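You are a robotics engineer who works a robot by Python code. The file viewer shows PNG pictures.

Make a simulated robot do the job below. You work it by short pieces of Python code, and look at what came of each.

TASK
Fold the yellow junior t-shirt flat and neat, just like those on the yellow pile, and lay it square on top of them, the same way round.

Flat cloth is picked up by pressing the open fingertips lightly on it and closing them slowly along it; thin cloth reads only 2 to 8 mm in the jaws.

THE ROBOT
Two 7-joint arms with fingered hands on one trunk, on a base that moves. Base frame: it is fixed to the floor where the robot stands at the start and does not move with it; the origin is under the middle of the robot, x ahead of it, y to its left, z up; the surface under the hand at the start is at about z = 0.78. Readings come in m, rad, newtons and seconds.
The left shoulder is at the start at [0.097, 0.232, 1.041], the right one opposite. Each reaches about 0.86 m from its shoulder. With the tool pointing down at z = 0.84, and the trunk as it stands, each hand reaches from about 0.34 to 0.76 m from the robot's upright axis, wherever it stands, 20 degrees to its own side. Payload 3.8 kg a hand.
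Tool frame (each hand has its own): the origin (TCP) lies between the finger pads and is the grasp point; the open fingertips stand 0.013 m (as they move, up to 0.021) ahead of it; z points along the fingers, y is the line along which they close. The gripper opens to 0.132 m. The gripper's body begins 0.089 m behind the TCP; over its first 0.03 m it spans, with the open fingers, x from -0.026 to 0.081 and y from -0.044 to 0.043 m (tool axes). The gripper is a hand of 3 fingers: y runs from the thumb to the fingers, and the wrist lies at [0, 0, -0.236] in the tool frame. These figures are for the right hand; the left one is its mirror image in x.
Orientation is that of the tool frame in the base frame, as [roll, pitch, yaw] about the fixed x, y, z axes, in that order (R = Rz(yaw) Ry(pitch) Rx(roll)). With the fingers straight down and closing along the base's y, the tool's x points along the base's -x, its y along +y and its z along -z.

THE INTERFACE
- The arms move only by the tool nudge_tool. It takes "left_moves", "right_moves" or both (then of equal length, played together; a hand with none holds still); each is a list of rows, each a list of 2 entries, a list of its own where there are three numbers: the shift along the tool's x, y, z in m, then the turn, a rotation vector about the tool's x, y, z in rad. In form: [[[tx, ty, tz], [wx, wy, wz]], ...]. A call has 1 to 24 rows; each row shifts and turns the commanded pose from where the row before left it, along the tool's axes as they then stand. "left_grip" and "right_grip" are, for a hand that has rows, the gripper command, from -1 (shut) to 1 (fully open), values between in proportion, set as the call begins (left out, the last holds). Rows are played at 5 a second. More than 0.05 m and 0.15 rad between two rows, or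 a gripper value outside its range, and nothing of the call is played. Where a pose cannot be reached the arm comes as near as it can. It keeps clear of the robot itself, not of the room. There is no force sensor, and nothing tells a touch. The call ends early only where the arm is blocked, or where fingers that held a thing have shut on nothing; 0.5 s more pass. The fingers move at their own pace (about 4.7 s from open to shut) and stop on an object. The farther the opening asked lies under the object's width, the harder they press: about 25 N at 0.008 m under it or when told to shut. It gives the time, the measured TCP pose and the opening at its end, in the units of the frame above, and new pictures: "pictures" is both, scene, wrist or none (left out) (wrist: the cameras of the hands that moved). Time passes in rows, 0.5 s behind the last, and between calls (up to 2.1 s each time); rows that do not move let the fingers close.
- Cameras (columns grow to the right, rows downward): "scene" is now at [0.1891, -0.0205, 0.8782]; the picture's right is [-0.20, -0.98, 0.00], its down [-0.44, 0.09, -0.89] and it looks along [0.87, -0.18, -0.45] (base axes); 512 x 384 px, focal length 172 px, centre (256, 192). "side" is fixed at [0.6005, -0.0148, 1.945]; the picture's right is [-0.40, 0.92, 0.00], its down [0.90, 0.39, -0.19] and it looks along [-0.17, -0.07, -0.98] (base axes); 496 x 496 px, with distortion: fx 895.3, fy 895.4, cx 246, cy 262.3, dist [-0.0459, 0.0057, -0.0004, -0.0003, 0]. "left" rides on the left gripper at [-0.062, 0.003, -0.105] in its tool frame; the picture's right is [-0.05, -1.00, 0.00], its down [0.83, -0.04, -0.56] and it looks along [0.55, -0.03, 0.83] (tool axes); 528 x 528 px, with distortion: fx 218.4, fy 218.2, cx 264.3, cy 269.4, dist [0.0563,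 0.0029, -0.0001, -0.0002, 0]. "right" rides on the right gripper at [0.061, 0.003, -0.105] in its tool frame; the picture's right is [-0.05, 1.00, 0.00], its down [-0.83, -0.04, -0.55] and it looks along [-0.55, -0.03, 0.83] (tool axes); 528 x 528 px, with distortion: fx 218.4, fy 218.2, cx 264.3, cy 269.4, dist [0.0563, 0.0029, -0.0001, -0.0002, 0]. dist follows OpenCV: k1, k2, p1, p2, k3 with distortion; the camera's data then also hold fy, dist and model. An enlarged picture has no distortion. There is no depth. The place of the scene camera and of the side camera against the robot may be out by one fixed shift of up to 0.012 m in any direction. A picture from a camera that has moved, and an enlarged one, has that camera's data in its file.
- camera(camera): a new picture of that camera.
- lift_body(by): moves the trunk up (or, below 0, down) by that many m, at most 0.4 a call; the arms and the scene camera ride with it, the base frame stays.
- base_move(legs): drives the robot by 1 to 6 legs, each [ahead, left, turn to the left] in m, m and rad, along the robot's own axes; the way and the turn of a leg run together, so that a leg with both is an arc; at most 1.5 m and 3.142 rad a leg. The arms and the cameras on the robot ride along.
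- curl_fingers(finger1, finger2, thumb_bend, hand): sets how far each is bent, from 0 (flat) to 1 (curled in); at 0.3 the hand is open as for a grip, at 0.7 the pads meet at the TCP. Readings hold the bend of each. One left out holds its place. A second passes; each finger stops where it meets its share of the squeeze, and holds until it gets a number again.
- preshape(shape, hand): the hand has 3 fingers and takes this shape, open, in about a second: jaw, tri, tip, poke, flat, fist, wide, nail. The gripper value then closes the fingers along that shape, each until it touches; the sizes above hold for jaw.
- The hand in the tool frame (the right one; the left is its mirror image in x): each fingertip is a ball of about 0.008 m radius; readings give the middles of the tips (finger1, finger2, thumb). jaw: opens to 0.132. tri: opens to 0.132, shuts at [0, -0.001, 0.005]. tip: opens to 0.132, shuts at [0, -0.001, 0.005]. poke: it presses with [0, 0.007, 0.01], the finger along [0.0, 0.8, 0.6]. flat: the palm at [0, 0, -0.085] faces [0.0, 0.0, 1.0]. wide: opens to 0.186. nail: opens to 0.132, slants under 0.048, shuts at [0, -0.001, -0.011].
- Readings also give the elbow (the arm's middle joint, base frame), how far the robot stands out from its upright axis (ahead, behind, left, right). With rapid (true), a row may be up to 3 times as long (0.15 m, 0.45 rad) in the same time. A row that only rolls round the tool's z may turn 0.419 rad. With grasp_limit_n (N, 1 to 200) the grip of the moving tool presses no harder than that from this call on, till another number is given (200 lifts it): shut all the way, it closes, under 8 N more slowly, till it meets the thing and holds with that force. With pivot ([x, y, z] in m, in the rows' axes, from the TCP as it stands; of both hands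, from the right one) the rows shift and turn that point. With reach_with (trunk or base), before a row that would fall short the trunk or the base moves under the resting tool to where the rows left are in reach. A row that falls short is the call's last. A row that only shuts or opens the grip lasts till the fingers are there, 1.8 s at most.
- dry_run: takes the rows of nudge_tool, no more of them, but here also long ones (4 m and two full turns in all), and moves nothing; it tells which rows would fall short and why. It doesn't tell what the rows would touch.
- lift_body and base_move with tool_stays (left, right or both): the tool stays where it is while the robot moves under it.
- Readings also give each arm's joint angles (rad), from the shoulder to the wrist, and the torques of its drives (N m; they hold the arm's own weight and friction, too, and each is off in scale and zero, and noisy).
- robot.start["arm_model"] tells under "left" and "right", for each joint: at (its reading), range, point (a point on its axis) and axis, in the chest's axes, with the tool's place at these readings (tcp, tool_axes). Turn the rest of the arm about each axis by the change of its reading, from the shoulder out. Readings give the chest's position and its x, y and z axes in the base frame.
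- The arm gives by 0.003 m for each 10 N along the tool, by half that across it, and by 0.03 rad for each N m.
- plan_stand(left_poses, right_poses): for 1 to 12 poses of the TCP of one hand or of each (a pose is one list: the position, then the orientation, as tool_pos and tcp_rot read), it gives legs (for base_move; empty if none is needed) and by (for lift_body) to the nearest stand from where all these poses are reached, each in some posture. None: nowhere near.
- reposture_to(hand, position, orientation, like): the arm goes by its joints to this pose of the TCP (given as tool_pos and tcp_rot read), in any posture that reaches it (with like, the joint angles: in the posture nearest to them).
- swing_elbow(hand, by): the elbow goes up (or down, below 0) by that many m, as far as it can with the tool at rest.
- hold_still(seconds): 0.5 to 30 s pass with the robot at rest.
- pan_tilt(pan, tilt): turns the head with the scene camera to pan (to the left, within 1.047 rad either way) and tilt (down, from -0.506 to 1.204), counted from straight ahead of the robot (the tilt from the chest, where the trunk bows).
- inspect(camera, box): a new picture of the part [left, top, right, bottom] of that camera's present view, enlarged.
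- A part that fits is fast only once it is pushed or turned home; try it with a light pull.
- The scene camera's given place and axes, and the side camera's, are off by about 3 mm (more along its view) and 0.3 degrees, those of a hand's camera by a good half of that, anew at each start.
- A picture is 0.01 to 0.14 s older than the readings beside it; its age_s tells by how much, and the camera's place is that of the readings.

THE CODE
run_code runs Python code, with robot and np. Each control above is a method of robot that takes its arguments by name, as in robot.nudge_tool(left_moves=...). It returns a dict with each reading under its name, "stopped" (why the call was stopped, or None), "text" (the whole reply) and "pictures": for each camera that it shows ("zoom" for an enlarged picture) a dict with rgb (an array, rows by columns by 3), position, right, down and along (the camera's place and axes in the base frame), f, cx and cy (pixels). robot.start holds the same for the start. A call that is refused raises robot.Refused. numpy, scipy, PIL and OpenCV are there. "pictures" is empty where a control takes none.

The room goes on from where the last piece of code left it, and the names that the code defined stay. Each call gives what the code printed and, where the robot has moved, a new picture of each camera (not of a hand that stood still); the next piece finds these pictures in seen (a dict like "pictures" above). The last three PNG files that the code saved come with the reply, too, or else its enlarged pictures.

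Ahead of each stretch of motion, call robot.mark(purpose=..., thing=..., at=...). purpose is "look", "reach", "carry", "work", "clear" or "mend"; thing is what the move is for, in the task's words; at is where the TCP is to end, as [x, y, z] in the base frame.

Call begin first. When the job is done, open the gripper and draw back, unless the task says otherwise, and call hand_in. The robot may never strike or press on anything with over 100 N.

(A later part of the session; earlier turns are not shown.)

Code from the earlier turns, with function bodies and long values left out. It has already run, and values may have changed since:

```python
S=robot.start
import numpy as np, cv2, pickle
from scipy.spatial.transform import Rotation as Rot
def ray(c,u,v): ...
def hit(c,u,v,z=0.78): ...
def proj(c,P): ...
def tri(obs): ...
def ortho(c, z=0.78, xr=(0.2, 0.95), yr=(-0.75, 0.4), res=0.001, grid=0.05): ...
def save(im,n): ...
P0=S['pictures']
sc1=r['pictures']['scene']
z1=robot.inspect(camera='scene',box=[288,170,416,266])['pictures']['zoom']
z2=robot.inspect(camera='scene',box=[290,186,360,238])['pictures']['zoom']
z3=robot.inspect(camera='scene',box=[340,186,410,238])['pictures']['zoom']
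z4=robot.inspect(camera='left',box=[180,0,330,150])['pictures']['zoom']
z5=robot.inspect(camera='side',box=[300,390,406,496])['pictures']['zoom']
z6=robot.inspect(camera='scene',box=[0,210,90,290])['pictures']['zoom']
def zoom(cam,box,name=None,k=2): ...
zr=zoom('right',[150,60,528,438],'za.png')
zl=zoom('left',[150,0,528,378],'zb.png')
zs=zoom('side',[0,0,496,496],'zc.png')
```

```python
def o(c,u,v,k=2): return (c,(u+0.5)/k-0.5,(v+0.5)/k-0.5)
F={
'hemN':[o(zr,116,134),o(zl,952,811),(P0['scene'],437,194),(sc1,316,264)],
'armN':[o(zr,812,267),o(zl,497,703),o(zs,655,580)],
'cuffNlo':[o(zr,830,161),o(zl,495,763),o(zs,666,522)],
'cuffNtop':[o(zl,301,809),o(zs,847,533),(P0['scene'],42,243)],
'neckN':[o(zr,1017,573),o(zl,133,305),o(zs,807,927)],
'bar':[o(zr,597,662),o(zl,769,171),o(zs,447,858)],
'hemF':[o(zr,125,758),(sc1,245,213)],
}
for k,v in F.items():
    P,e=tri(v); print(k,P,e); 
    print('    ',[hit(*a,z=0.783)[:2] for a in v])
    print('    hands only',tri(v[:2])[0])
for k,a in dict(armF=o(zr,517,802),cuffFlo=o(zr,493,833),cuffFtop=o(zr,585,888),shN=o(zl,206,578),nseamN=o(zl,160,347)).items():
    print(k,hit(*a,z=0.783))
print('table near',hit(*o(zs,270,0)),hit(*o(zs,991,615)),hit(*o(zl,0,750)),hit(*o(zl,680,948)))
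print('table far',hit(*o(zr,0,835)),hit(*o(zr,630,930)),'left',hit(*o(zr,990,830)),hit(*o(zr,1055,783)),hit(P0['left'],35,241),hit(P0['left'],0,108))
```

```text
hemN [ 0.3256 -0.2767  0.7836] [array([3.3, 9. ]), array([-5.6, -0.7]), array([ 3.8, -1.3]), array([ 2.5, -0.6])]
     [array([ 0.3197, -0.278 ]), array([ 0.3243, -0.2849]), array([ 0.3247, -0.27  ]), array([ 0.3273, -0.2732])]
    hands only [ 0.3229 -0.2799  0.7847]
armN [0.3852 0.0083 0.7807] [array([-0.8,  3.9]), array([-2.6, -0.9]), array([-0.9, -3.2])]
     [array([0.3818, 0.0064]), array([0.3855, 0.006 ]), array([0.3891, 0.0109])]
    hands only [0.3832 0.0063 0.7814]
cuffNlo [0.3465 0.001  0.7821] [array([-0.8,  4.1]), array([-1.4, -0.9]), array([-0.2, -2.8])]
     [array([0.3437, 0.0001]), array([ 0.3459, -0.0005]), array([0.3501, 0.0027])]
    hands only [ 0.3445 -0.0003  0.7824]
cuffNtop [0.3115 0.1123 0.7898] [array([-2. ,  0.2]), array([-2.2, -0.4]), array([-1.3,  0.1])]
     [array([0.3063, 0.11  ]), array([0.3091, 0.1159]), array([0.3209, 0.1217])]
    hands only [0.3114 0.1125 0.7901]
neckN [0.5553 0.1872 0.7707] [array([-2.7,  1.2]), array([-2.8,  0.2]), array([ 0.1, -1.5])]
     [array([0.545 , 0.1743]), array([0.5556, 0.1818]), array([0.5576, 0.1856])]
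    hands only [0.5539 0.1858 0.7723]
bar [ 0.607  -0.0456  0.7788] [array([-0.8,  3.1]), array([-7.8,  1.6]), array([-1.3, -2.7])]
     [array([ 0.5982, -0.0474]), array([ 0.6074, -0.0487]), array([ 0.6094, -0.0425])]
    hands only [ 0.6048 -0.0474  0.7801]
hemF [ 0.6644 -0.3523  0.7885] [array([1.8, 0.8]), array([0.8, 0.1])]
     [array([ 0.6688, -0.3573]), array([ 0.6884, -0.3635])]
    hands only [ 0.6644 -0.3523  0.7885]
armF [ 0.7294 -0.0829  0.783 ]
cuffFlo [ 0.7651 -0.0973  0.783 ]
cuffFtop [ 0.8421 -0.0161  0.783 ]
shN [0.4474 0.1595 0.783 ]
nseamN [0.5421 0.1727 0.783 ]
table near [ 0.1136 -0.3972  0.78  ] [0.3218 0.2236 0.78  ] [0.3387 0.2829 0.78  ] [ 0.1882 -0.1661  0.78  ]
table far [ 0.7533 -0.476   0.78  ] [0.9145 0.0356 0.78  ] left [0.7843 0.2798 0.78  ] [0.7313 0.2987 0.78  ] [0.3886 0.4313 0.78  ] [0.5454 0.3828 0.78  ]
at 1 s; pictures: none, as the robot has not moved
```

```python
zr2=zoom('right',[0,140,176,316]); zs2=zoom('side',[0,100,110,210])
def s0(u,v): return (P0['scene'],384+(u+.5)/4-.5,100+(v+.5)/4-.5)
def s1(u,v): return o(z1,u,v,2.2)
G={
'top neckN':[s1(300,360),s0(283,151),(zr2,190,246),(zs2,25,350)],
'top neckF':[s1(103,302),s0(122,119),(zr2,237,444)],
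'top shN':[s1(497,375),s0(478,158),(zr2,68,117),(zs2,52,172)],
'top hemN':[s1(450,395),s0(424,170),(zr2,118,137),(zs2,63,212)],
'mid hemN':[s1(470,477),s0(417,224),(zr2,155,101),(zs2,98,215)],
'bot hemN':[s1(442,542),s0(362,266),(zr2,190,119)],
'bot neckN':[s1(296,500),s0(245,241),(zr2,249,217),(zs2,47,392)],
'top hemF':[s1(82,290),s0(98,119)],
'bot hemF':[s1(92,393),s0(82,184)],
}
for k,v in G.items():
    P,e=tri(v); print(k,P,e)
for z in (0.78,0.785,0.79):
    print(z,'bot hemN',hit(*s1(432,552),z=z),'bot fold',hit(*s1(1040,465),z=z+0.011),hit(*s1(980,497),z=z),'bot hemF',hit(*s1(92,393),z=z+0.005))
for z in (0.83,0.835,0.84):
    print(z,'top foldN',hit(*s1(1036,325),z=z-0.005),'top foldF',hit(*s1(540,238),z=z+0.005),'top hemF',hit(*s1(82,290),z=z-0.01),'shF',hit(*s1(97,265),z=z))
print(z1['f'],z1['cx'],z1['cy'])
save(ortho(zr2,z=0.83,xr=(0.3,0.65),yr=(-0.7,-0.35),res=0.0004),'za.png')
save(ortho(z1,z=0.836,xr=(0.25,0.65),yr=(-0.8,-0.38),res=0.0004),'zb.png')
```

```text
top neckN [ 0.4261 -0.4307  0.8278] [array([2.5, 1. ]), array([ 2.3, -0.3]), array([13.4, 10.8]), array([ 1. , -5.6])]
top neckF [ 0.523  -0.4605  0.8287] [array([ 3. , -0.5]), array([1.1, 0. ]), array([9., 4.])]
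top shN [ 0.376  -0.4446  0.8322] [array([ 5.8, -1. ]), array([2.6, 0.1]), array([17.4, 15.8]), array([ 3.7, -2.6])]
top hemN [ 0.3846 -0.438   0.826 ] [array([ 5.6, -0.8]), array([2.4, 0.3]), array([12.8, 15. ]), array([ 5.5, -1.2])]
mid hemN [ 0.3767 -0.4353  0.8063] [array([ 5.7, -0.6]), array([2.1, 0.6]), array([11.1, 17.1]), array([ 7.4, -3.2])]
bot hemN [ 0.3851 -0.4378  0.787 ] [array([ 5. , -1.7]), array([2.9, 0.2]), array([15.8, 10.4])]
bot neckN [ 0.428  -0.4352  0.7861] [array([3.4, 1.1]), array([ 0.8, -0.2]), array([11.6,  9.1]), array([-0.5, -8.7])]
top hemF [ 0.5689 -0.498   0.8226] [array([0.3, 0.2]), array([-0.1, -0.1])]
bot hemF [ 0.5705 -0.5071  0.7807] [array([0.4, 0.3]), array([-0.1, -0.1])]
0.78 bot hemN [ 0.3933 -0.4424  0.78  ] bot fold [ 0.3162 -0.6367  0.791 ] [ 0.3272 -0.6272  0.78  ] bot hemF [ 0.5591 -0.4938  0.785 ]
0.785 bot hemN [ 0.3853 -0.4284  0.785 ] bot fold [ 0.3106 -0.6137  0.796 ] [ 0.3216 -0.6065  0.785 ] bot hemF [ 0.5446 -0.4773  0.79  ]
0.79 bot hemN [ 0.3773 -0.4144  0.79  ] bot fold [ 0.3049 -0.5907  0.801 ] [ 0.316  -0.5857  0.79  ] bot hemF [ 0.53   -0.4608  0.795 ]
0.83 top foldN [ 0.3339 -0.6922  0.825 ] top foldF [ 0.5021 -0.705   0.835 ] top hemF [ 0.5809 -0.5111  0.82  ] shF [ 0.5776 -0.5157  0.83  ]
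0.835 top foldN [ 0.3252 -0.6577  0.83  ] top foldF [ 0.4821 -0.6655  0.84  ] top hemF [ 0.5599 -0.4877  0.825 ] shF [ 0.5544 -0.4894  0.835 ]
0.84 top foldN [ 0.3166 -0.6232  0.835 ] top foldF [ 0.4621 -0.626   0.845 ] top hemF [ 0.5389 -0.4644  0.83  ] shF [ 0.5312 -0.4631  0.84  ]
686.3 -128.0 88.0
at 1 s; pictures: za.png, zb.png
```

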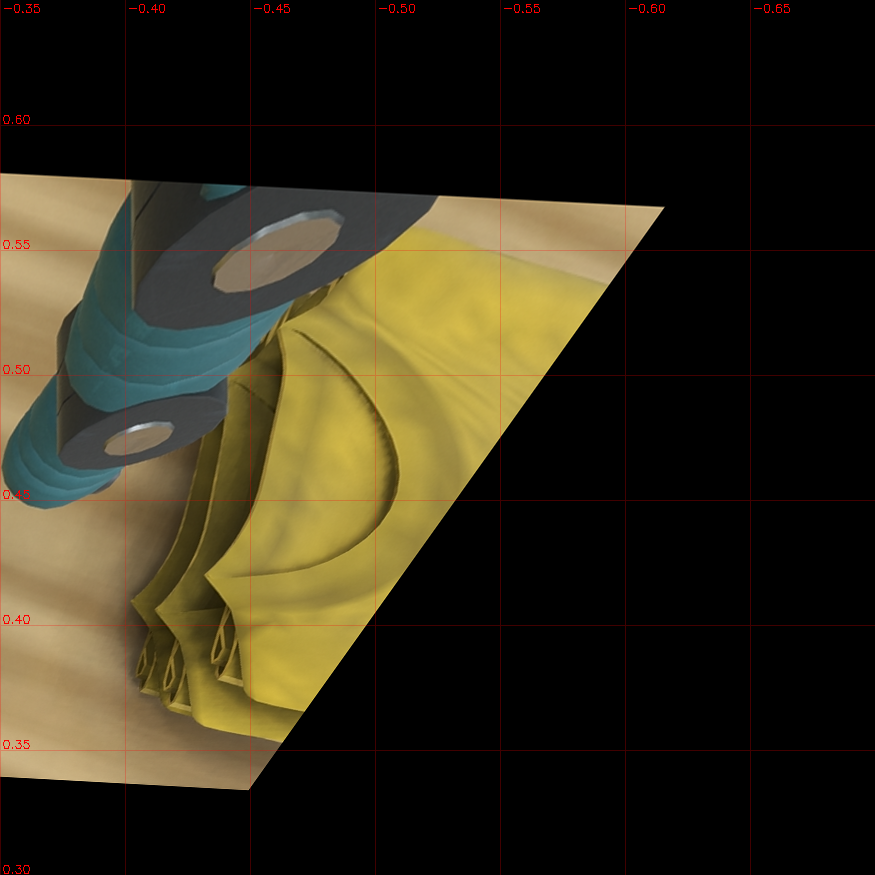

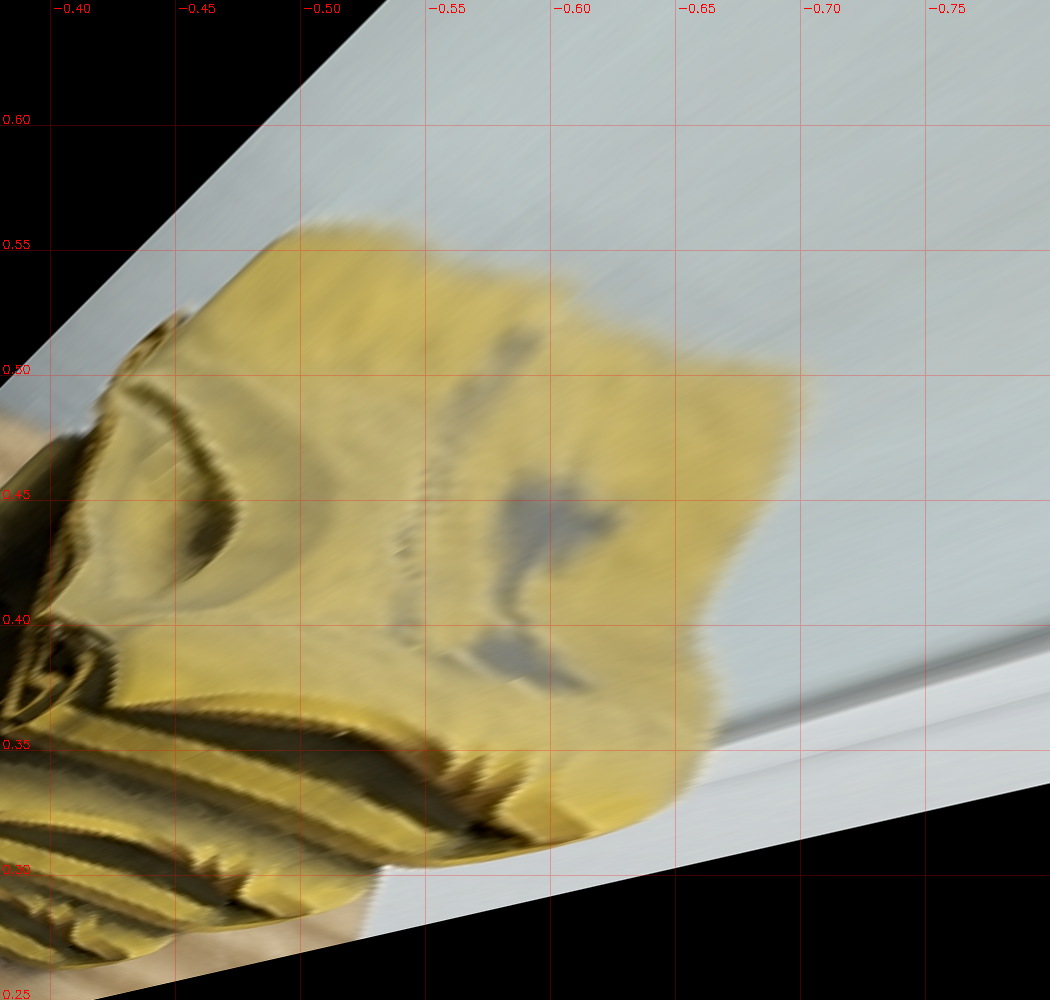

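```python
import shutil,os,importlib
print(os.cpu_count(),shutil.which('gcc'),shutil.which('g++'),[m for m in ('numba','jax','torch','matplotlib') if importlib.util.find_spec(m)])
TH=np.radians(18.3)
U=np.array([np.cos(TH),-np.sin(TH),0]);V=np.array([np.sin(TH),np.cos(TH),0]);Z=np.array([0,0,1.])
def W(u,v,z): return u*U+v*V+z*Z
def UV(p):
    p=np.array(p,float); 
    if p.shape[-1]==2: p=np.append(p,0.78)
    return np.array([p@U,p@V,p[2]])
def orthoT(c,z=0.783,ur=(0.2,0.9),vr=(-0.62,0.55),res=0.001,grid=0.05):
    us=np.arange(ur[1],ur[0],-res); vs=np.arange(vr[1],vr[0],-res)
    A,B=np.meshgrid(us,vs,indexing='ij')
    P=A.ravel()[:,None]*U+B.ravel()[:,None]*V+z*Z
    uv=np.nan_to_num(proj(c,P),nan=-100).astype(np.float32)
    im=np.ascontiguousarray(cv2.remap(c['rgb'],uv[:,0].reshape(A.shape),uv[:,1].reshape(A.shape),cv2.INTER_CUBIC))
    if grid:
        ov=im.copy()
        gu=np.arange(np.ceil(ur[0]/grid)*grid,ur[1],grid); gv=np.arange(np.ceil(vr[0]/grid)*grid,vr[1],grid)
        for x in gu:
            r=int(round((ur[1]-x)/res)); cv2.line(ov,(0,r),(im.shape[1],r),(255,0,0),1)
        for y in gv:
            q=int(round((vr[1]-y)/res)); cv2.line(ov,(q,0),(q,im.shape[0]),(255,0,0),1)
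        im=cv2.addWeighted(im,0.8,ov,0.2,0)
        for x in gu: cv2.putText(im,'%.2f'%x,(2,int(round((ur[1]-x)/res))-2),cv2.FONT_HERSHEY_SIMPLEX,0.4,(255,0,0),1)
        for y in gv: cv2.putText(im,'%.2f'%y,(int(round((vr[1]-y)/res))+2,12),cv2.FONT_HERSHEY_SIMPLEX,0.4,(255,0,0),1)
    return im
AM=S['arm_model']
def rotm(a,t):
    K=np.array([[0,-a[2],a[1]],[a[2],0,-a[0]],[-a[1],a[0],0]]); return np.eye(3)+np.sin(t)*K+(1-np.cos(t))*K@K
MM={h:dict(at=np.array(AM[h]['at']),rg=np.array(AM[h]['range']),pt=np.array(AM[h]['point']),ax=np.array([np.array(a)/np.linalg.norm(a) for a in AM[h]['axis']]),tcp=np.array(AM[h]['tcp']),R=Rot.from_matrix(np.array(AM[h]['tool_axes']).T).as_matrix()) for h in ('left','right')}
def fk(h,q):
    m=MM[h];R=np.eye(3);t=np.zeros(3);pts=[];axs=[]
    for i in range(7):
        pts.append(R@m['pt'][i]+t);axs.append(R@m['ax'][i])
        Ri=rotm(m['ax'][i],q[i]-m['at'][i]); t=R@(m['pt'][i]-Ri@m['pt'][i])+t; R=R@Ri
    return R@m['tcp']+t,R@m['R'],np.array(pts),np.array(axs)
Cp=np.array(S['chest position']);CR=np.array(S['chest axes']).T
for h in ('left','right'):
    p,R,pts,axs=fk(h,np.array(S[h+'_joint angles']))
    print(Cp+CR@p,Rot.from_matrix(CR@R).as_euler('xyz'),Cp+CR@pts[3],np.linalg.norm(pts[3]-pts[1]),np.linalg.norm(pts[5]-pts[3]))
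zb=zoom('left',[180,270,440,528],'za.png')
zc=zoom('side',[250,0,496,246],'zb.png')
zd=zoom('left',[0,80,200,480],'zc.png')
```

```text
2 None None []
[0.497  0.1021 0.9812] [-3.138   0.0062  3.1406] [0.362  0.3662 1.1693] 0.3237598193540017 0.2990335438199722
[ 0.3945 -0.1976  0.9774] [-3.1365 -0.0089  3.1369] [ 0.258  -0.4612  1.2043] 0.323717996086498 0.29903021600097923
at 1 s; pictures: za.png, zb.png, zc.png
```

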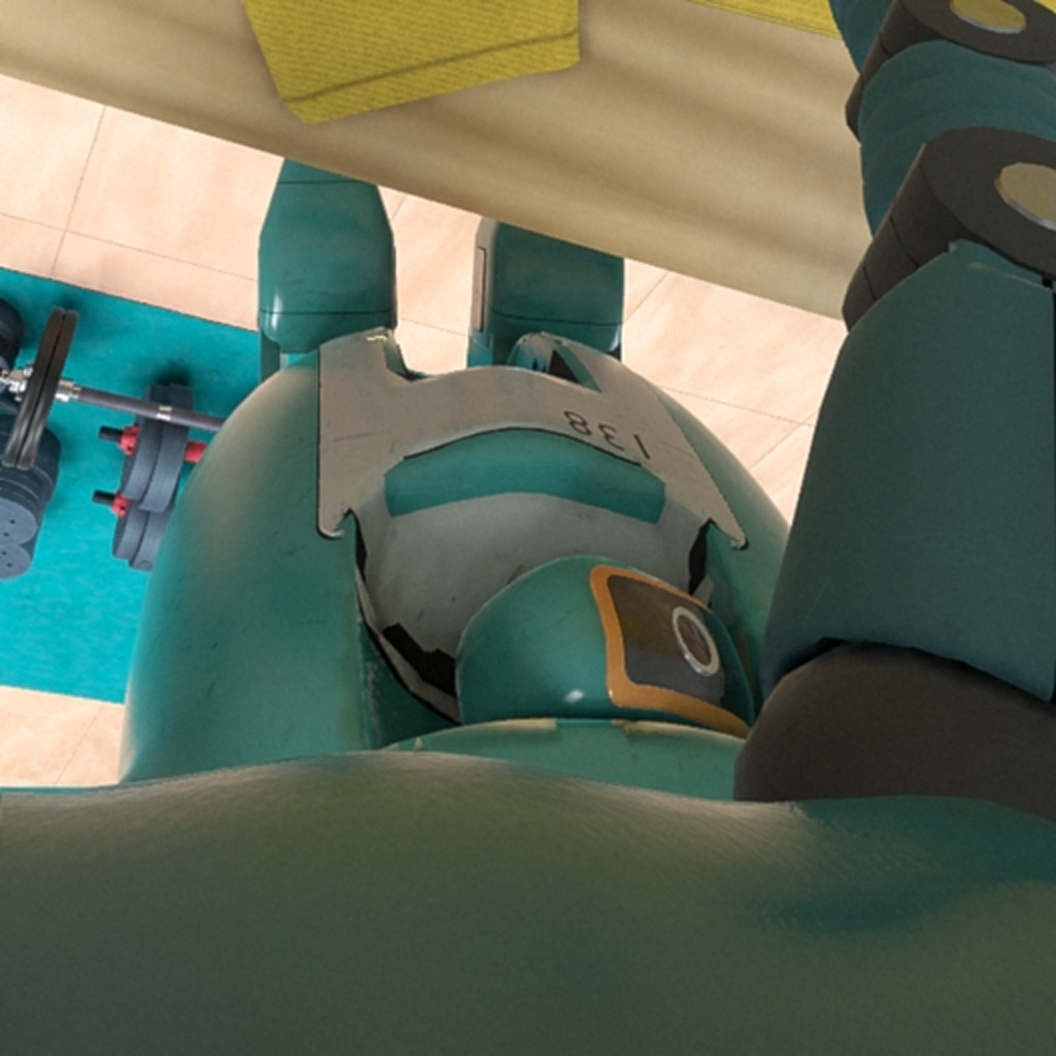

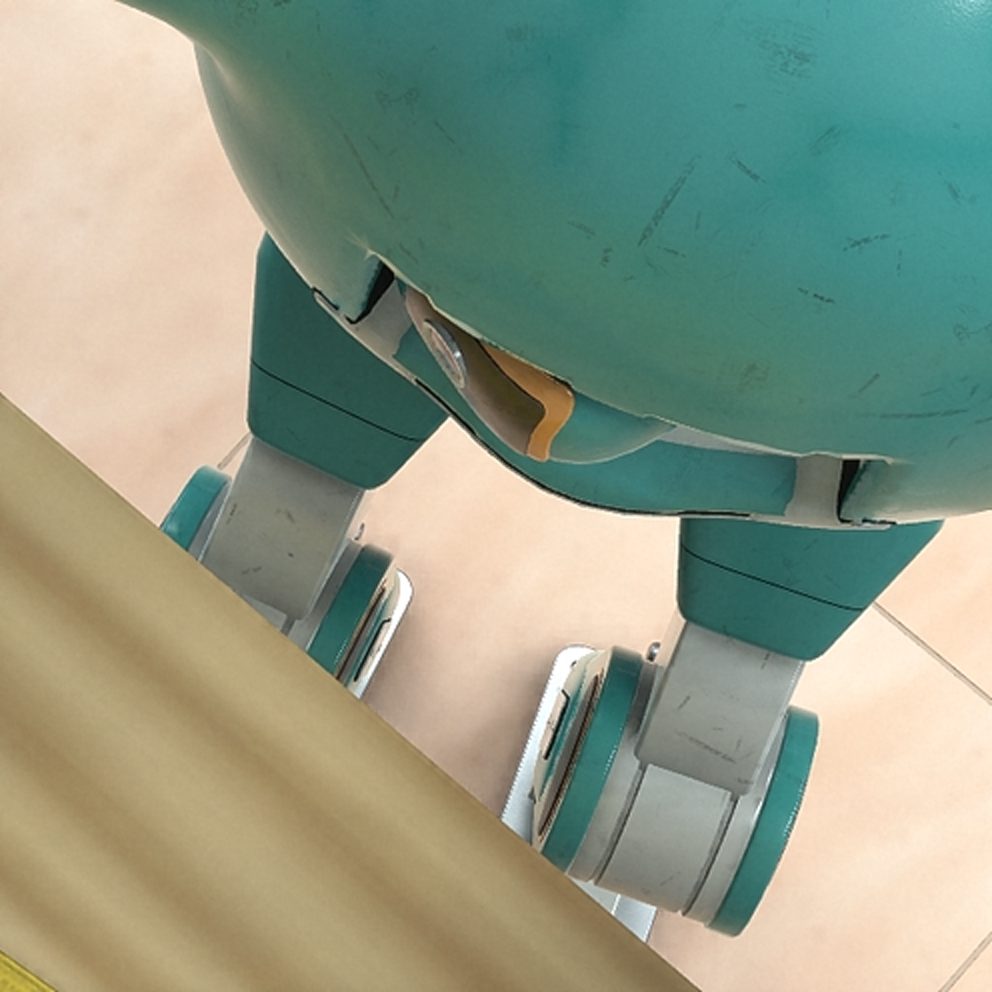

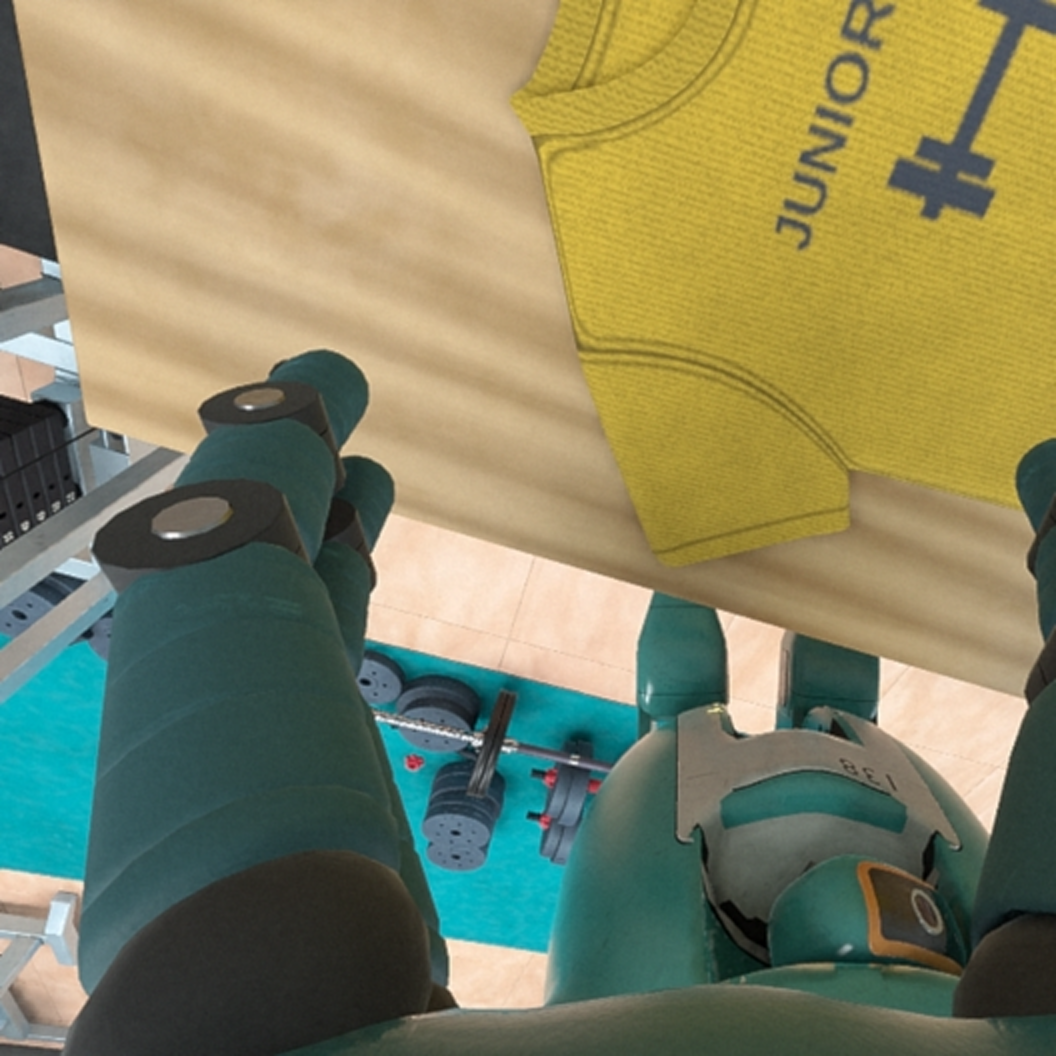

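```python
from scipy.optimize import least_squares
def toolR(phi,lean=0.,ldir=0.):
    # phi: direction of tool y in the table frame (deg, 0=+U, 90=+V); lean: fingers lean toward ldir (deg)
    p=np.radians(phi); y=np.cos(p)*U+np.sin(p)*V; z=-Z; R=np.stack([np.cross(y,z),y,z],1)
    if lean:
        d=np.cos(np.radians(ldir))*U+np.sin(np.radians(ldir))*V
        R=Rot.from_rotvec(np.cross(-Z,d)*np.radians(lean)).as_matrix()@R
    return R
def chest(u0,v0,al):
    Rz=Rot.from_euler('z',np.radians(al)-TH).as_matrix()
    return W(u0,v0,0)+Rz@np.array([0.0495,0.001,1.0283]),Rz@CR
def ik(h,p,R,q0,ch,it=60):
    c,cr=ch; pt=cr.T@(p-c); Rt=cr.T@R; q=q0.copy(); m=MM[h]; lo,hi=m['rg'][:,0]+.02,m['rg'][:,1]-.02; mid=(lo+hi)/2; hw=(hi-lo)/2
    for k in range(it):
        P,Q,pts,axs=fk(h,q)
        e=np.r_[pt-P,0.25*Rot.from_matrix(Rt@Q.T).as_rotvec()]
        J=np.r_[np.cross(axs,P-pts).T,0.25*axs.T]
        Ji=J.T@np.linalg.inv(J@J.T+1e-4*np.eye(6))
        g=-((q-mid)/hw)**7*0.15 if k<it-15 and k<12 else np.zeros(7)
        dq=Ji@e+(np.eye(7)-Ji@J)@g
        n=np.abs(dq).max()
        if n>0.25: dq*=0.25/n
        q=np.clip(q+dq,lo,hi)
        if k>12 and np.linalg.norm(e)<2e-4: break
    P,Q,pts,axs=fk(h,q)
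    err=np.linalg.norm(np.r_[pt-P,0.25*Rot.from_matrix(Rt@Q.T).as_rotvec()])
    return q,err,(cr@np.array([pts[1],pts[3],pts[5],P]).T).T+c
def segd(A,B):
    a=np.concatenate([np.linspace(A[i],A[i+1],8) for i in range(3)]);b=np.concatenate([np.linspace(B[i],B[i+1],8) for i in range(3)])
    return np.linalg.norm(a[:,None]-b[None],axis=2).min()
def slerpR(Ra,Rb,t): return Ra@Rot.from_rotvec(Rot.from_matrix(Ra.T@Rb).as_rotvec()*t).as_matrix()
def simpath(keys,ch,q0,n=6,show=True):
    q=dict(q0);out=[]
    for i,k in enumerate(keys):
        worst=0;dm=9
        for t in (np.linspace(0,1,n+1)[1:] if i else [1]):
            L={}
            for j,h in enumerate(('left','right')):
                a=keys[max(i-1,0)][j];b=k[j]
                q[h],e,L[h]=ik(h,a[0]+(b[0]-a[0])*t,slerpR(a[1],b[1],t),q[h],ch); worst=max(worst,e)
            dm=min(dm,segd(L['left'],L['right']))
        out.append((worst,dm))
        if show: print(i,'err %.3f d %.2f'%(worst,dm),'L',np.round(q['left'],2),'R',np.round(q['right'],2),'elb',np.round(UV(L['left'][1]),2),np.round(UV(L['right'][1]),2))
    return out,q
q0={h:np.array(S[h+'_joint angles']) for h in ('left','right')}
def startkey(ch,Sx=S):
    return [(ch[0]+ch[1]@fk(h,q0[h])[0],ch[1]@fk(h,q0[h])[1]) for h in ('left','right')]
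for (v0,al) in ((-0.22,35),(-0.25,28)):
  for phL,phR in ((90,90),(90,-90)):
    ch=chest(-0.005,v0,al); print('---',v0,al,phL,phR)
    sk=startkey(ch)
    mid=[(W(0.42,-0.07,0.9),toolR(phL)),(W(0.6,-0.25,0.92),toolR(90 if phR==90 else 180))]
    keys=[sk,mid,[(W(0.412,-0.137,0.795),toolR(phL+5.5)),(W(0.727,-0.107,0.795),toolR(phR+5.5))],
      [(W(0.37,-0.17,1.05),toolR(phL,15,-30)),(W(0.685,-0.17,1.05),toolR(phR,15,10))],
      [(W(0.342,-0.19,1.30),toolR(phL,50,-30)),(W(0.658,-0.19,1.30),toolR(phR,50,10))],
      [(W(0.342,-0.05,1.13),toolR(phL,20,-30)),(W(0.658,-0.05,1.13),toolR(phR,30,20))],
      [(W(0.342,0.08,1.0),toolR(phL)),(W(0.658,0.08,1.0),toolR(phR,25,30))]]
    simpath(keys,ch,q0)
# chest outline
for px,py in ((200,60),(250,220),(330,310),(440,400),(540,490),(640,515),(850,525),(990,510)):
    print([np.round(UV(hit(*o(zc,px,py),z=z))[:2],3) for z in (0.78,0.9)])
```

```text
--- -0.22 35 90 90
0 err 0.000 d 0.32 L [ 2.46  1.06 -1.44  1.7  -1.14  1.66 -0.39] R [ 2.63  1.47 -1.59  2.15 -1.02  1.61  2.78] elb [0.08 0.29 1.18] [ 0.48 -0.45  1.19]
1 err 0.000 d 0.25 L [ 2.44  0.44 -1.45  1.47 -1.23  1.51 -0.64] R [ 2.3   1.72 -1.57  1.84 -1.26  1.63  2.79] elb [0.22 0.15 1.14] [ 0.47 -0.52  1.13]
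2 err 0.000 d 0.20 L [ 2.31  0.24 -1.52  1.47 -1.38  1.37 -0.39] R [ 2.08  1.08 -1.66  0.98 -1.27  1.4   2.4 ] elb [0.25 0.11 1.08] [ 0.53 -0.33  1.07]
3 err 0.000 d 0.22 L [ 2.6   0.43 -1.09  1.6  -1.24  1.58 -0.34] R [ 2.54  1.42 -1.57  1.4  -1.41  1.73  2.69] elb [0.2  0.13 1.2 ] [ 0.49 -0.43  1.18]
4 err 0.000 d 0.18 L [ 2.76  0.53 -0.65  1.52 -1.47  1.61 -0.29] R [ 2.77  1.35 -1.19  1.42 -1.91  1.96  2.6 ] elb [0.15 0.13 1.26] [ 0.46 -0.42  1.23]
5 err 0.000 d 0.20 L [ 2.59  0.79 -0.99  1.69 -1.11  1.67 -0.52] R [ 2.56  1.17 -1.35  1.35 -1.62  1.73  2.88] elb [0.13 0.22 1.22] [ 0.49 -0.35  1.2 ]
6 err 0.000 d 0.24 L [ 2.52  0.94 -1.4   1.72 -1.08  1.68 -0.83] R [ 2.36  0.86 -1.39  1.11 -1.64  1.49  2.95] elb [0.11 0.26 1.19] [ 0.49 -0.25  1.15]
--- -0.22 35 90 -90
0 err 0.000 d 0.32 L [ 2.46  1.06 -1.44  1.7  -1.14  1.66 -0.39] R [ 2.63  1.47 -1.59  2.15 -1.02  1.61  2.78] elb [0.08 0.29 1.18] [ 0.48 -0.45  1.19]
1 err 0.000 d 0.25 L [ 2.44  0.44 -1.45  1.47 -1.23  1.51 -0.64] R [ 2.21  1.72 -1.45  1.84 -1.27  1.65  1.22] elb [0.22 0.15 1.14] [ 0.47 -0.52  1.13]
2 err 0.000 d 0.20 L [ 2.31  0.24 -1.52  1.47 -1.38  1.37 -0.39] R [ 2.02  1.08 -1.53  0.98 -1.36  1.45 -0.72] elb [0.25 0.11 1.08] [ 0.53 -0.33  1.06]
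3 err 0.000 d 0.22 L [ 2.6   0.43 -1.09  1.6  -1.24  1.58 -0.34] R [ 2.5   1.42 -1.51  1.4  -1.43  1.75 -0.45] elb [0.2  0.13 1.2 ] [ 0.49 -0.43  1.17]
4 err 0.000 d 0.18 L [ 2.76  0.53 -0.65  1.52 -1.47  1.61 -0.29] R [ 2.79  1.35 -1.22  1.42 -1.9   1.94 -0.53] elb [0.15 0.13 1.26] [ 0.46 -0.42  1.23]
5 err 0.000 d 0.20 L [ 2.59  0.79 -0.99  1.69 -1.11  1.67 -0.52] R [ 2.57  1.17 -1.39  1.35 -1.6   1.71 -0.26] elb [0.13 0.22 1.22] [ 0.49 -0.35  1.2 ]
6 err 0.000 d 0.24 L [ 2.52  0.94 -1.4   1.72 -1.08  1.68 -0.83] R [ 2.38  0.87 -1.44  1.11 -1.6   1.47 -0.19] elb [0.11 0.26 1.19] [ 0.49 -0.25  1.15]
--- -0.25 28 90 90
0 err 0.000 d 0.32 L [ 2.46  1.06 -1.44  1.7  -1.14  1.66 -0.39] R [ 2.63  1.47 -1.59  2.15 -1.02  1.61  2.78] elb [0.14 0.24 1.18] [ 0.45 -0.53  1.19]
1 err 0.000 d 0.25 L [ 2.4   0.68 -1.47  1.64 -1.23  1.5  -0.59] R [ 2.41  1.43 -1.69  1.69 -1.22  1.55  2.79] elb [0.23 0.16 1.15] [ 0.47 -0.52  1.15]
2 err 0.000 d 0.17 L [ 2.27  0.47 -1.54  1.66 -1.4   1.36 -0.32] R [ 2.11  0.65 -1.68  0.47 -1.22  1.48  2.22] elb [0.27 0.12 1.09] [ 0.49 -0.29  1.05]
3 err 0.000 d 0.21 L [ 2.57  0.65 -1.13  1.75 -1.2   1.58 -0.29] R [ 2.57  1.12 -1.64  1.19 -1.35  1.65  2.64] elb [0.22 0.13 1.21] [ 0.47 -0.42  1.2 ]
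4 err 0.000 d 0.18 L [ 2.74  0.71 -0.69  1.62 -1.4   1.63 -0.25] R [ 2.76  1.12 -1.22  1.26 -1.91  1.85  2.62] elb [0.17 0.13 1.26] [ 0.44 -0.43  1.25]
5 err 0.000 d 0.20 L [ 2.57  1.01 -1.01  1.8  -1.07  1.69 -0.5 ] R [ 2.55  0.87 -1.32  1.08 -1.66  1.69  2.8 ] elb [0.14 0.22 1.21] [ 0.46 -0.34  1.2 ]
6 err 0.000 d 0.23 L [ 2.49  1.17 -1.41  1.82 -1.08  1.7  -0.84] R [ 2.4   0.47 -1.37  0.62 -1.64  1.46  2.74] elb [0.11 0.26 1.18] [ 0.44 -0.23  1.14]
--- -0.25 28 90 -90
0 err 0.000 d 0.32 L [ 2.46  1.06 -1.44  1.7  -1.14  1.66 -0.39] R [ 2.63  1.47 -1.59  2.15 -1.02  1.61  2.78] elb [0.14 0.24 1.18] [ 0.45 -0.53  1.19]
1 err 0.000 d 0.25 L [ 2.4   0.68 -1.47  1.64 -1.23  1.5  -0.59] R [ 2.28  1.43 -1.52  1.69 -1.26  1.61  1.24] elb [0.23 0.16 1.15] [ 0.48 -0.52  1.14]
2 err 0.000 d 0.17 L [ 2.27  0.47 -1.54  1.66 -1.4   1.36 -0.32] R [ 2.08  0.65 -1.55  0.47 -1.34  1.51 -0.92] elb [0.27 0.12 1.09] [ 0.49 -0.29  1.04]
3 err 0.000 d 0.21 L [ 2.57  0.65 -1.13  1.75 -1.2   1.58 -0.29] R [ 2.52  1.12 -1.56  1.19 -1.39  1.68 -0.49] elb [0.22 0.13 1.21] [ 0.48 -0.42  1.19]
4 err 0.000 d 0.18 L [ 2.74  0.71 -0.69  1.62 -1.4   1.63 -0.25] R [ 2.78  1.13 -1.26  1.26 -1.88  1.83 -0.52] elb [0.17 0.13 1.26] [ 0.44 -0.44  1.25]
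5 err 0.000 d 0.20 L [ 2.57  1.01 -1.01  1.8  -1.07  1.69 -0.5 ] R [ 2.58  0.88 -1.38  1.08 -1.62  1.66 -0.34] elb [0.14 0.22 1.21] [ 0.46 -0.35  1.21]
6 err 0.000 d 0.23 L [ 2.49  1.17 -1.41  1.82 -1.08  1.7  -0.84] R [ 2.42  0.48 -1.42  0.62 -1.59  1.45 -0.4 ] elb [0.11 0.26 1.18] [ 0.44 -0.23  1.14]
[array([ 0.095, -0.153]), array([ 0.144, -0.119])]
[array([ 0.128, -0.101]), array([ 0.174, -0.073])]
[array([ 0.135, -0.059]), array([ 0.18 , -0.035])]
[array([ 0.134, -0.009]), array([0.18, 0.01])]
[array([0.136, 0.037]), array([0.182, 0.051])]
[array([0.121, 0.069]), array([0.167, 0.079])]
[array([0.076, 0.124]), array([0.127, 0.129])]
[array([0.04 , 0.156]), array([0.095, 0.158])]
at 1 s; pictures: none, as the robot has not moved
```

```python
HH=('left','right')
last=S; cmd={}
def pose(r,h): return np.array(r[h+'_tool_pos'],float),Rot.from_euler('xyz',r[h+'_tcp_rot']).as_matrix()
def sync(r,hs=HH):
    for h in hs: cmd[h]=pose(r,h)
def rep(r):
    global last; last=r
    x,y,hd=r['robot x, y, heading']
    print('t',r['clock'],'stopped',r['stopped'],'base',UV([x,y,0])[:2],'al %.1f'%np.degrees(hd+TH),'chest z',r['chest position'][2])
    for h in HH:
        p,R=pose(r,h); d=UV(p-cmd[h][0]) if h in cmd else 0
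        a=np.degrees(Rot.from_matrix(R@cmd[h][1].T).magnitude()) if h in cmd else 0
        print(' ',h,'uvz',UV(p),'off',d,'%.1fdeg'%a,'w',r[h+'_grip_width'],'tips',np.array(r[h+'_fingertips']).ravel(),'q',np.round(r[h+'_joint angles'],2))
    ex=[l for l in r['text'].split('\n') if l.split(':')[0] not in r]
    if ex: print('  ',ex)
def leg_to(u0,v0,al,r=None):
    r=r or last; x,y,hd=r['robot x, y, heading']; th=np.radians(al)-TH-hd
    d=W(u0,v0,0)[:2]-[x,y]; a=-(hd+th/2); c,s=np.cos(a),np.sin(a); k=np.sinc(th/2/np.pi)
    return [float((c*d[0]-s*d[1])/k),float((s*d[0]+c*d[1])/k),float(th)]
def mkrows(start,poses):
    p,R=start;rows=[]
    for P,Q in poses:
        rows.append([[float(x) for x in R.T@(P-p)],[float(x) for x in Rot.from_matrix(R.T@Q).as_rotvec()]]); p,R=P,Q
    return rows
def chk(rows): return max(np.linalg.norm(r[0]) for r in rows),max(np.linalg.norm(r[1]) for r in rows)
def play(L=None,R=None,gl=None,gr=None,dry=False,**kw):
    a={}
    if L is not None: a['left_moves']=mkrows(cmd['left'],L)
    if R is not None: a['right_moves']=mkrows(cmd['right'],R)
    if dry:
        print([chk(v) for v in a.values()]); r=robot.dry_run(**a); print(r['text']); return r
    if gl is not None: a['left_grip']=float(gl)
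    if gr is not None: a['right_grip']=float(gr)
    r=robot.nudge_tool(**a,**kw)
    if L is not None: cmd['left']=L[-1]
    if R is not None: cmd['right']=R[-1]
    rep(r); return r
from scipy.interpolate import PchipInterpolator
from scipy.spatial.transform import RotationSpline
def path(start,keys,ts,n,ease=True):
    ks=[start]+list(keys); T=np.r_[0,ts]; s=np.linspace(0,1,n+1)[1:]
    if ease: s=0.5*s+0.5*(0.5-0.5*np.cos(np.pi*s))
    s=s*T[-1]; P=PchipInterpolator(T,np.array([k[0] for k in ks]))(s); out=[]
    for t,p in zip(s,P):
        i=min(np.searchsorted(T,t,side='right')-1,len(T)-2)
        out.append((p,slerpR(ks[i][1],ks[i+1][1],(t-T[i])/(T[i+1]-T[i]))))
    return out
def gv(w): return 2*w/0.132-1
robot.mark(purpose='reach',thing='hem corners of the yellow t-shirt',at=[float(x) for x in W(0.412,-0.137,0.795)])
lg=leg_to(-0.005,-0.22,35,S); print(lg)
r=robot.base_move(legs=[lg]); sync(r); rep(r)
```

```text
[-0.10458317736443265, -0.19199158267553837, 0.289469985083053]
t 3.8 stopped None base [-0.0075 -0.2201] al 35.1 chest z 1.0281
  left uvz [0.3414 0.1473 0.9812] off [0. 0. 0.] 0.0deg w 0.1319 tips [-0.0124  0.0741  0.0049  0.0125  0.0739  0.0054  0.0002 -0.0746  0.0037] q [ 2.43  1.06 -1.4   1.7  -1.16  1.69 -0.38]
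  right uvz [ 0.4304 -0.1563  0.9777] off [0. 0. 0.] 0.0deg w 0.1319 tips [ 0.0127  0.074   0.0052 -0.0116  0.0735  0.0049  0.0002 -0.0742  0.0037] q [ 2.77  1.46 -1.76  2.15 -1.    1.56  2.75]
at 4 s; pictures: scene, right, left, side
```

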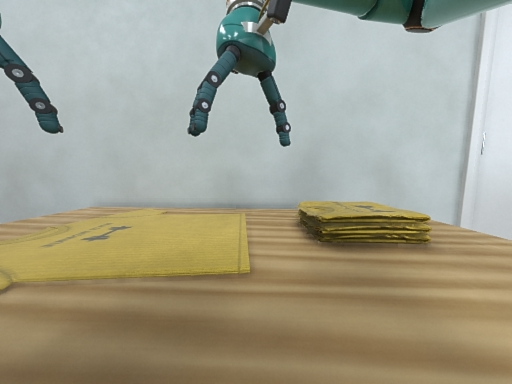

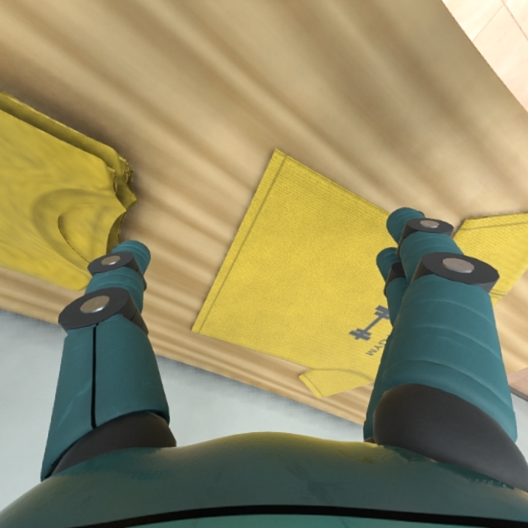

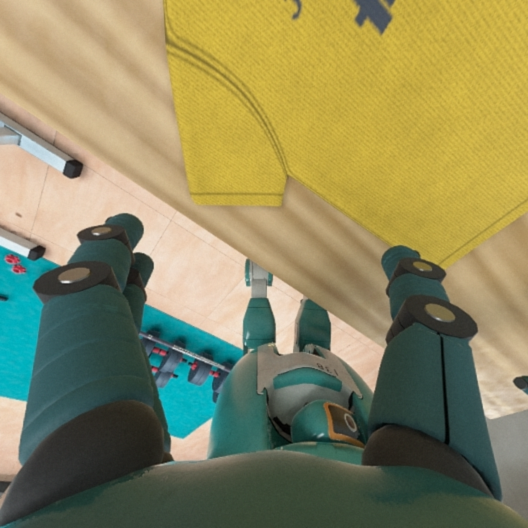

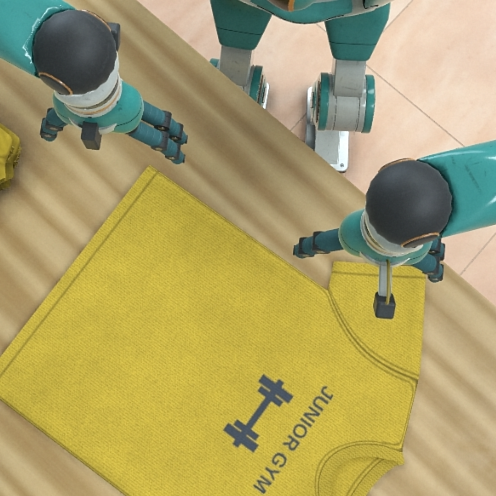

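```python
P1=dict(seen)
save(np.concatenate([orthoT(P1['side']),orthoT(P1['right'])],0),'za.png')
print('hemN',UV(hit(P1['side'],151,166,0.783)),UV(hit(P1['right'],276,149,0.783)),UV(hit(P1['left'],442,266,0.783)),UV(tri([(P1['side'],151,166),(P1['right'],276,149),(P1['left'],442,266),(P1['scene'],250,271)])[0]))
print('hemF',UV(hit(P1['right'],192,331,0.783)),UV(tri([(P1['right'],192,331),(P1['scene'],246,213),o(zr,125,758)])[0]))
zp1=zoom('scene',[290,180,440,260],'zb.png')
zp2=zoom('right',[0,80,220,300],'zc.png')
```

```text
hemN [ 0.3968 -0.1563  0.783 ] [ 0.3923 -0.1633  0.783 ] [ 0.4125 -0.1582  0.783 ] [ 0.4005 -0.1592  0.7816]
hemF [ 0.7473 -0.1277  0.783 ] [ 0.7404 -0.1283  0.7886]
at 4 s; pictures: za.png, zb.png, zc.png
```

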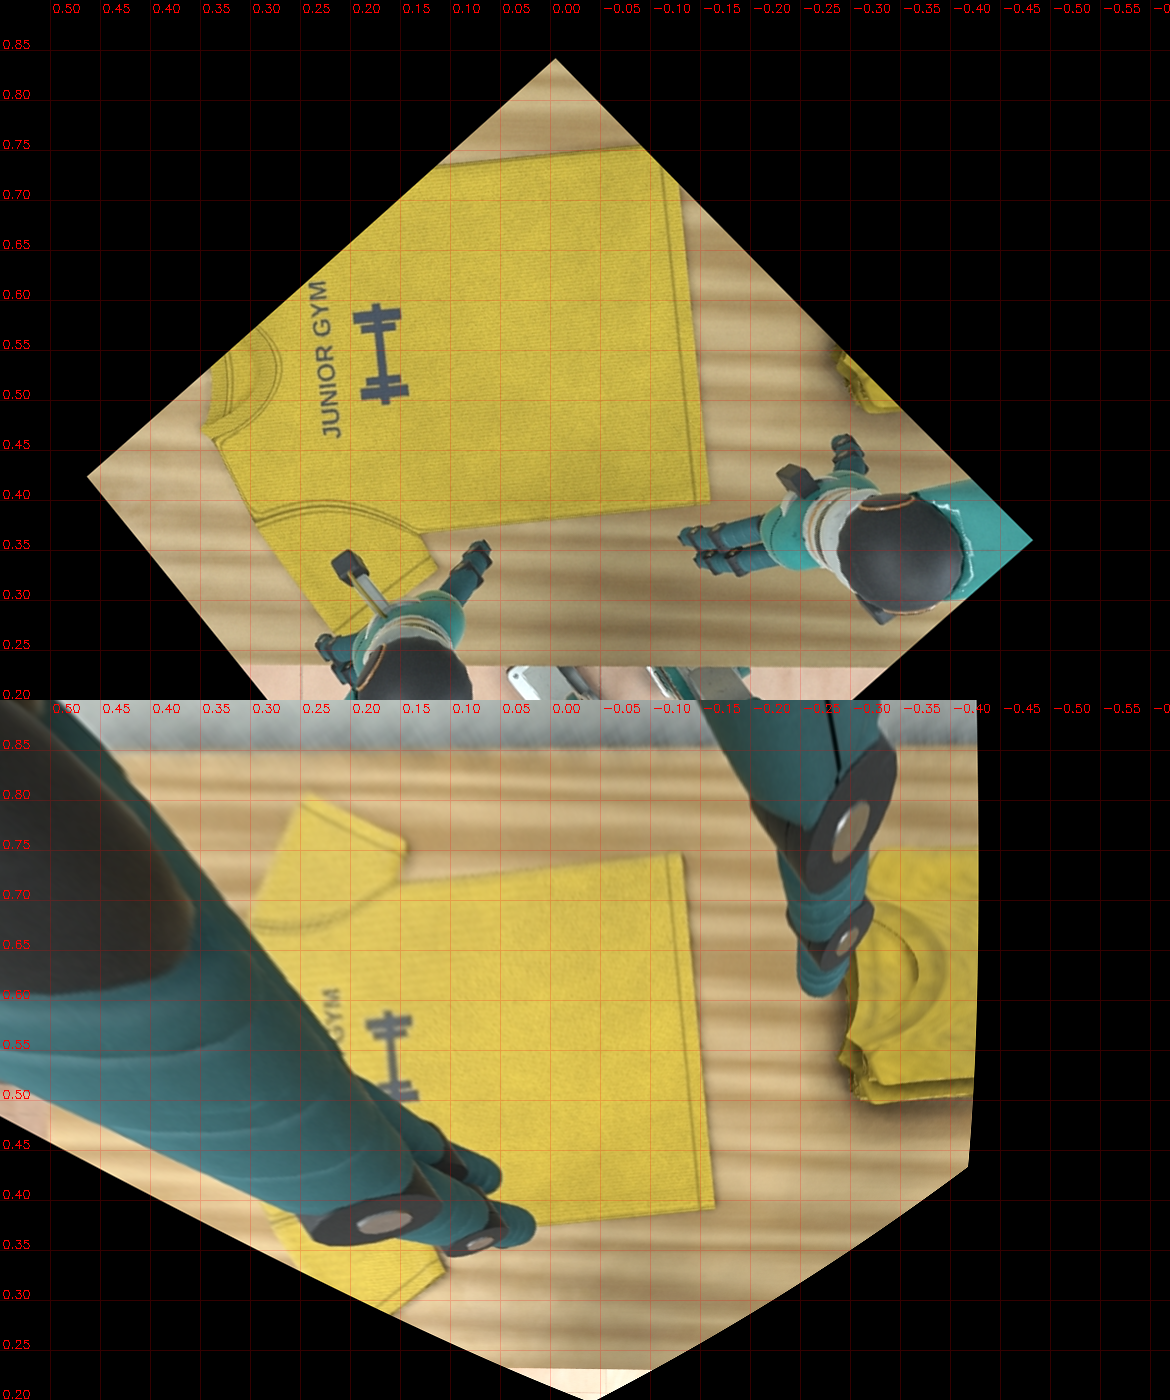

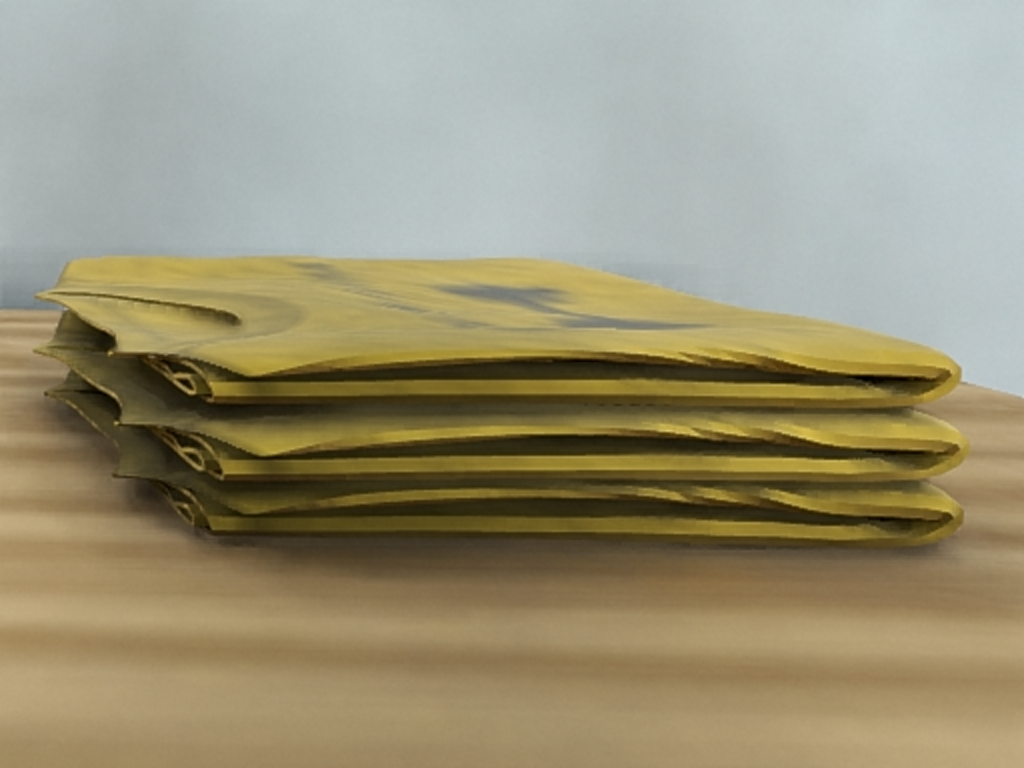

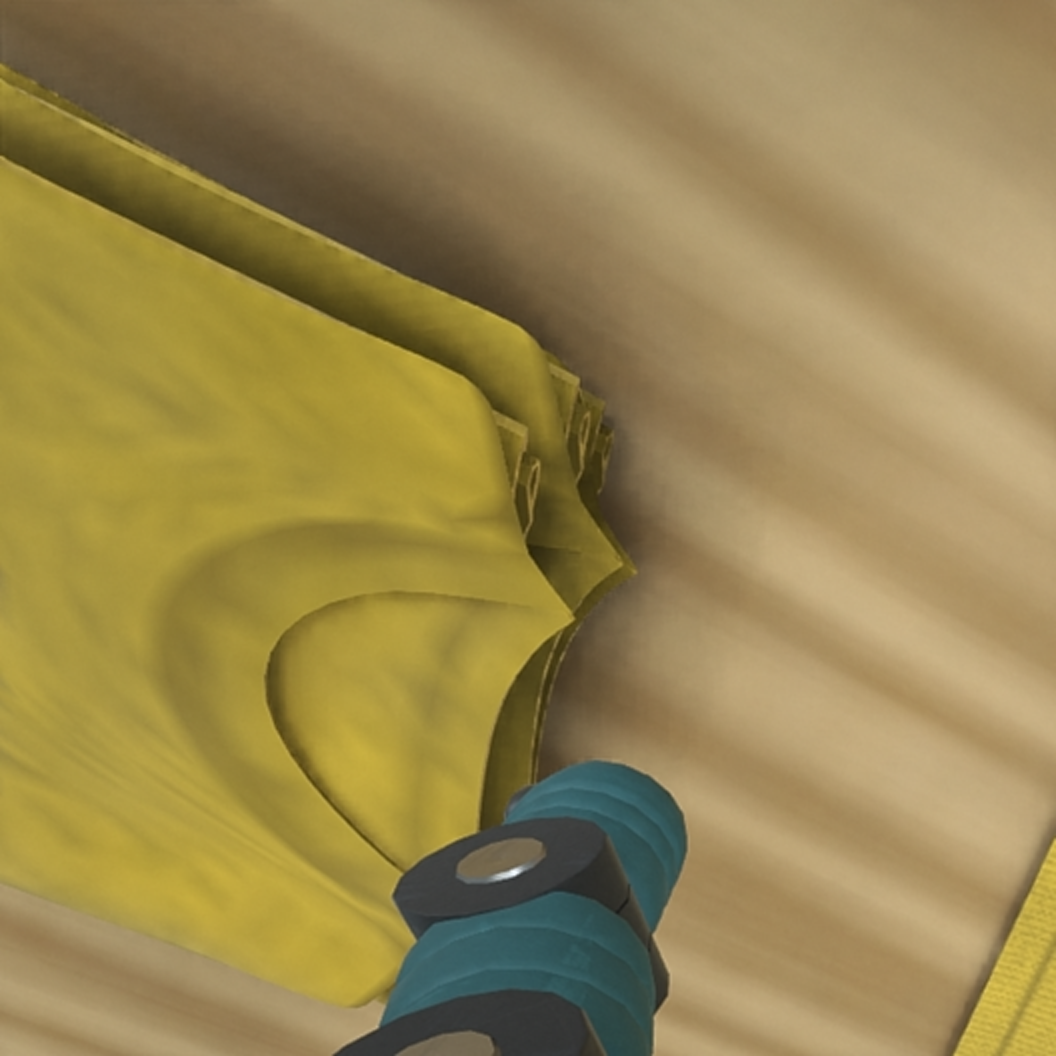

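```python
def stand(r=None):
    r=r or last; return np.array(r['chest position']),np.array(r['chest axes']).T
Lk=[(W(0.385,0.03,0.95),toolR(112)),(W(0.4155,-0.133,0.835),toolR(95.5))]
Rk=[(W(0.62,-0.15,0.94),toolR(200)),(W(0.7267,-0.104,0.835),toolR(275.5))]
La=path(cmd['left'],Lk,[0.5,1],24);Ra=path(cmd['right'],Rk,[0.5,1],24)
play(La,Ra,dry=True)
Lq=[Lk[0],Lk[1],(W(0.4155,-0.133,0.797),toolR(95.5)),(W(0.37,-0.17,1.05),toolR(92,15,-30)),(W(0.344,-0.19,1.30),toolR(90,50,-30)),(W(0.344,-0.05,1.13),toolR(90,20,-30)),(W(0.344,0.08,1.0),toolR(90))]
Rq=[Rk[0],Rk[1],(W(0.7267,-0.104,0.797),toolR(275.5)),(W(0.682,-0.17,1.05),toolR(272,15,10)),(W(0.656,-0.19,1.30),toolR(270,50,10)),(W(0.656,-0.05,1.13),toolR(270,30,20)),(W(0.656,0.08,1.0),toolR(270,25,30))]
play(Lq,Rq,dry=True)
```

```text
[(np.float64(0.019440732873249322), np.float64(0.030793561075690982)), (np.float64(0.018677815197645022), np.float64(0.14090387037664656))]
every row is in reach
left fingertips at the last pose, as now bent (base frame): [[0.381, -0.187, 0.83], [0.358, -0.182, 0.83], [0.336, -0.33, 0.831]]
right fingertips at the last pose, as now bent (base frame): [[0.653, -0.401, 0.83], [0.629, -0.396, 0.83], [0.674, -0.254, 0.831]]
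[(np.float64(0.2597080091179323), np.float64(0.6118305978187226)), (np.float64(0.26526041921100857), np.float64(1.3177235852557192))]
every row is in reach
left fingertips at the last pose, as now bent (base frame): [[0.386, 0.034, 0.995], [0.363, 0.042, 0.995], [0.328, -0.104, 0.996]]
right fingertips at the last pose, as now bent (base frame): [[0.64, -0.203, 0.985], [0.619, -0.195, 0.976], [0.669, -0.059, 1.013]]
at 4 s; pictures: scene, side
```

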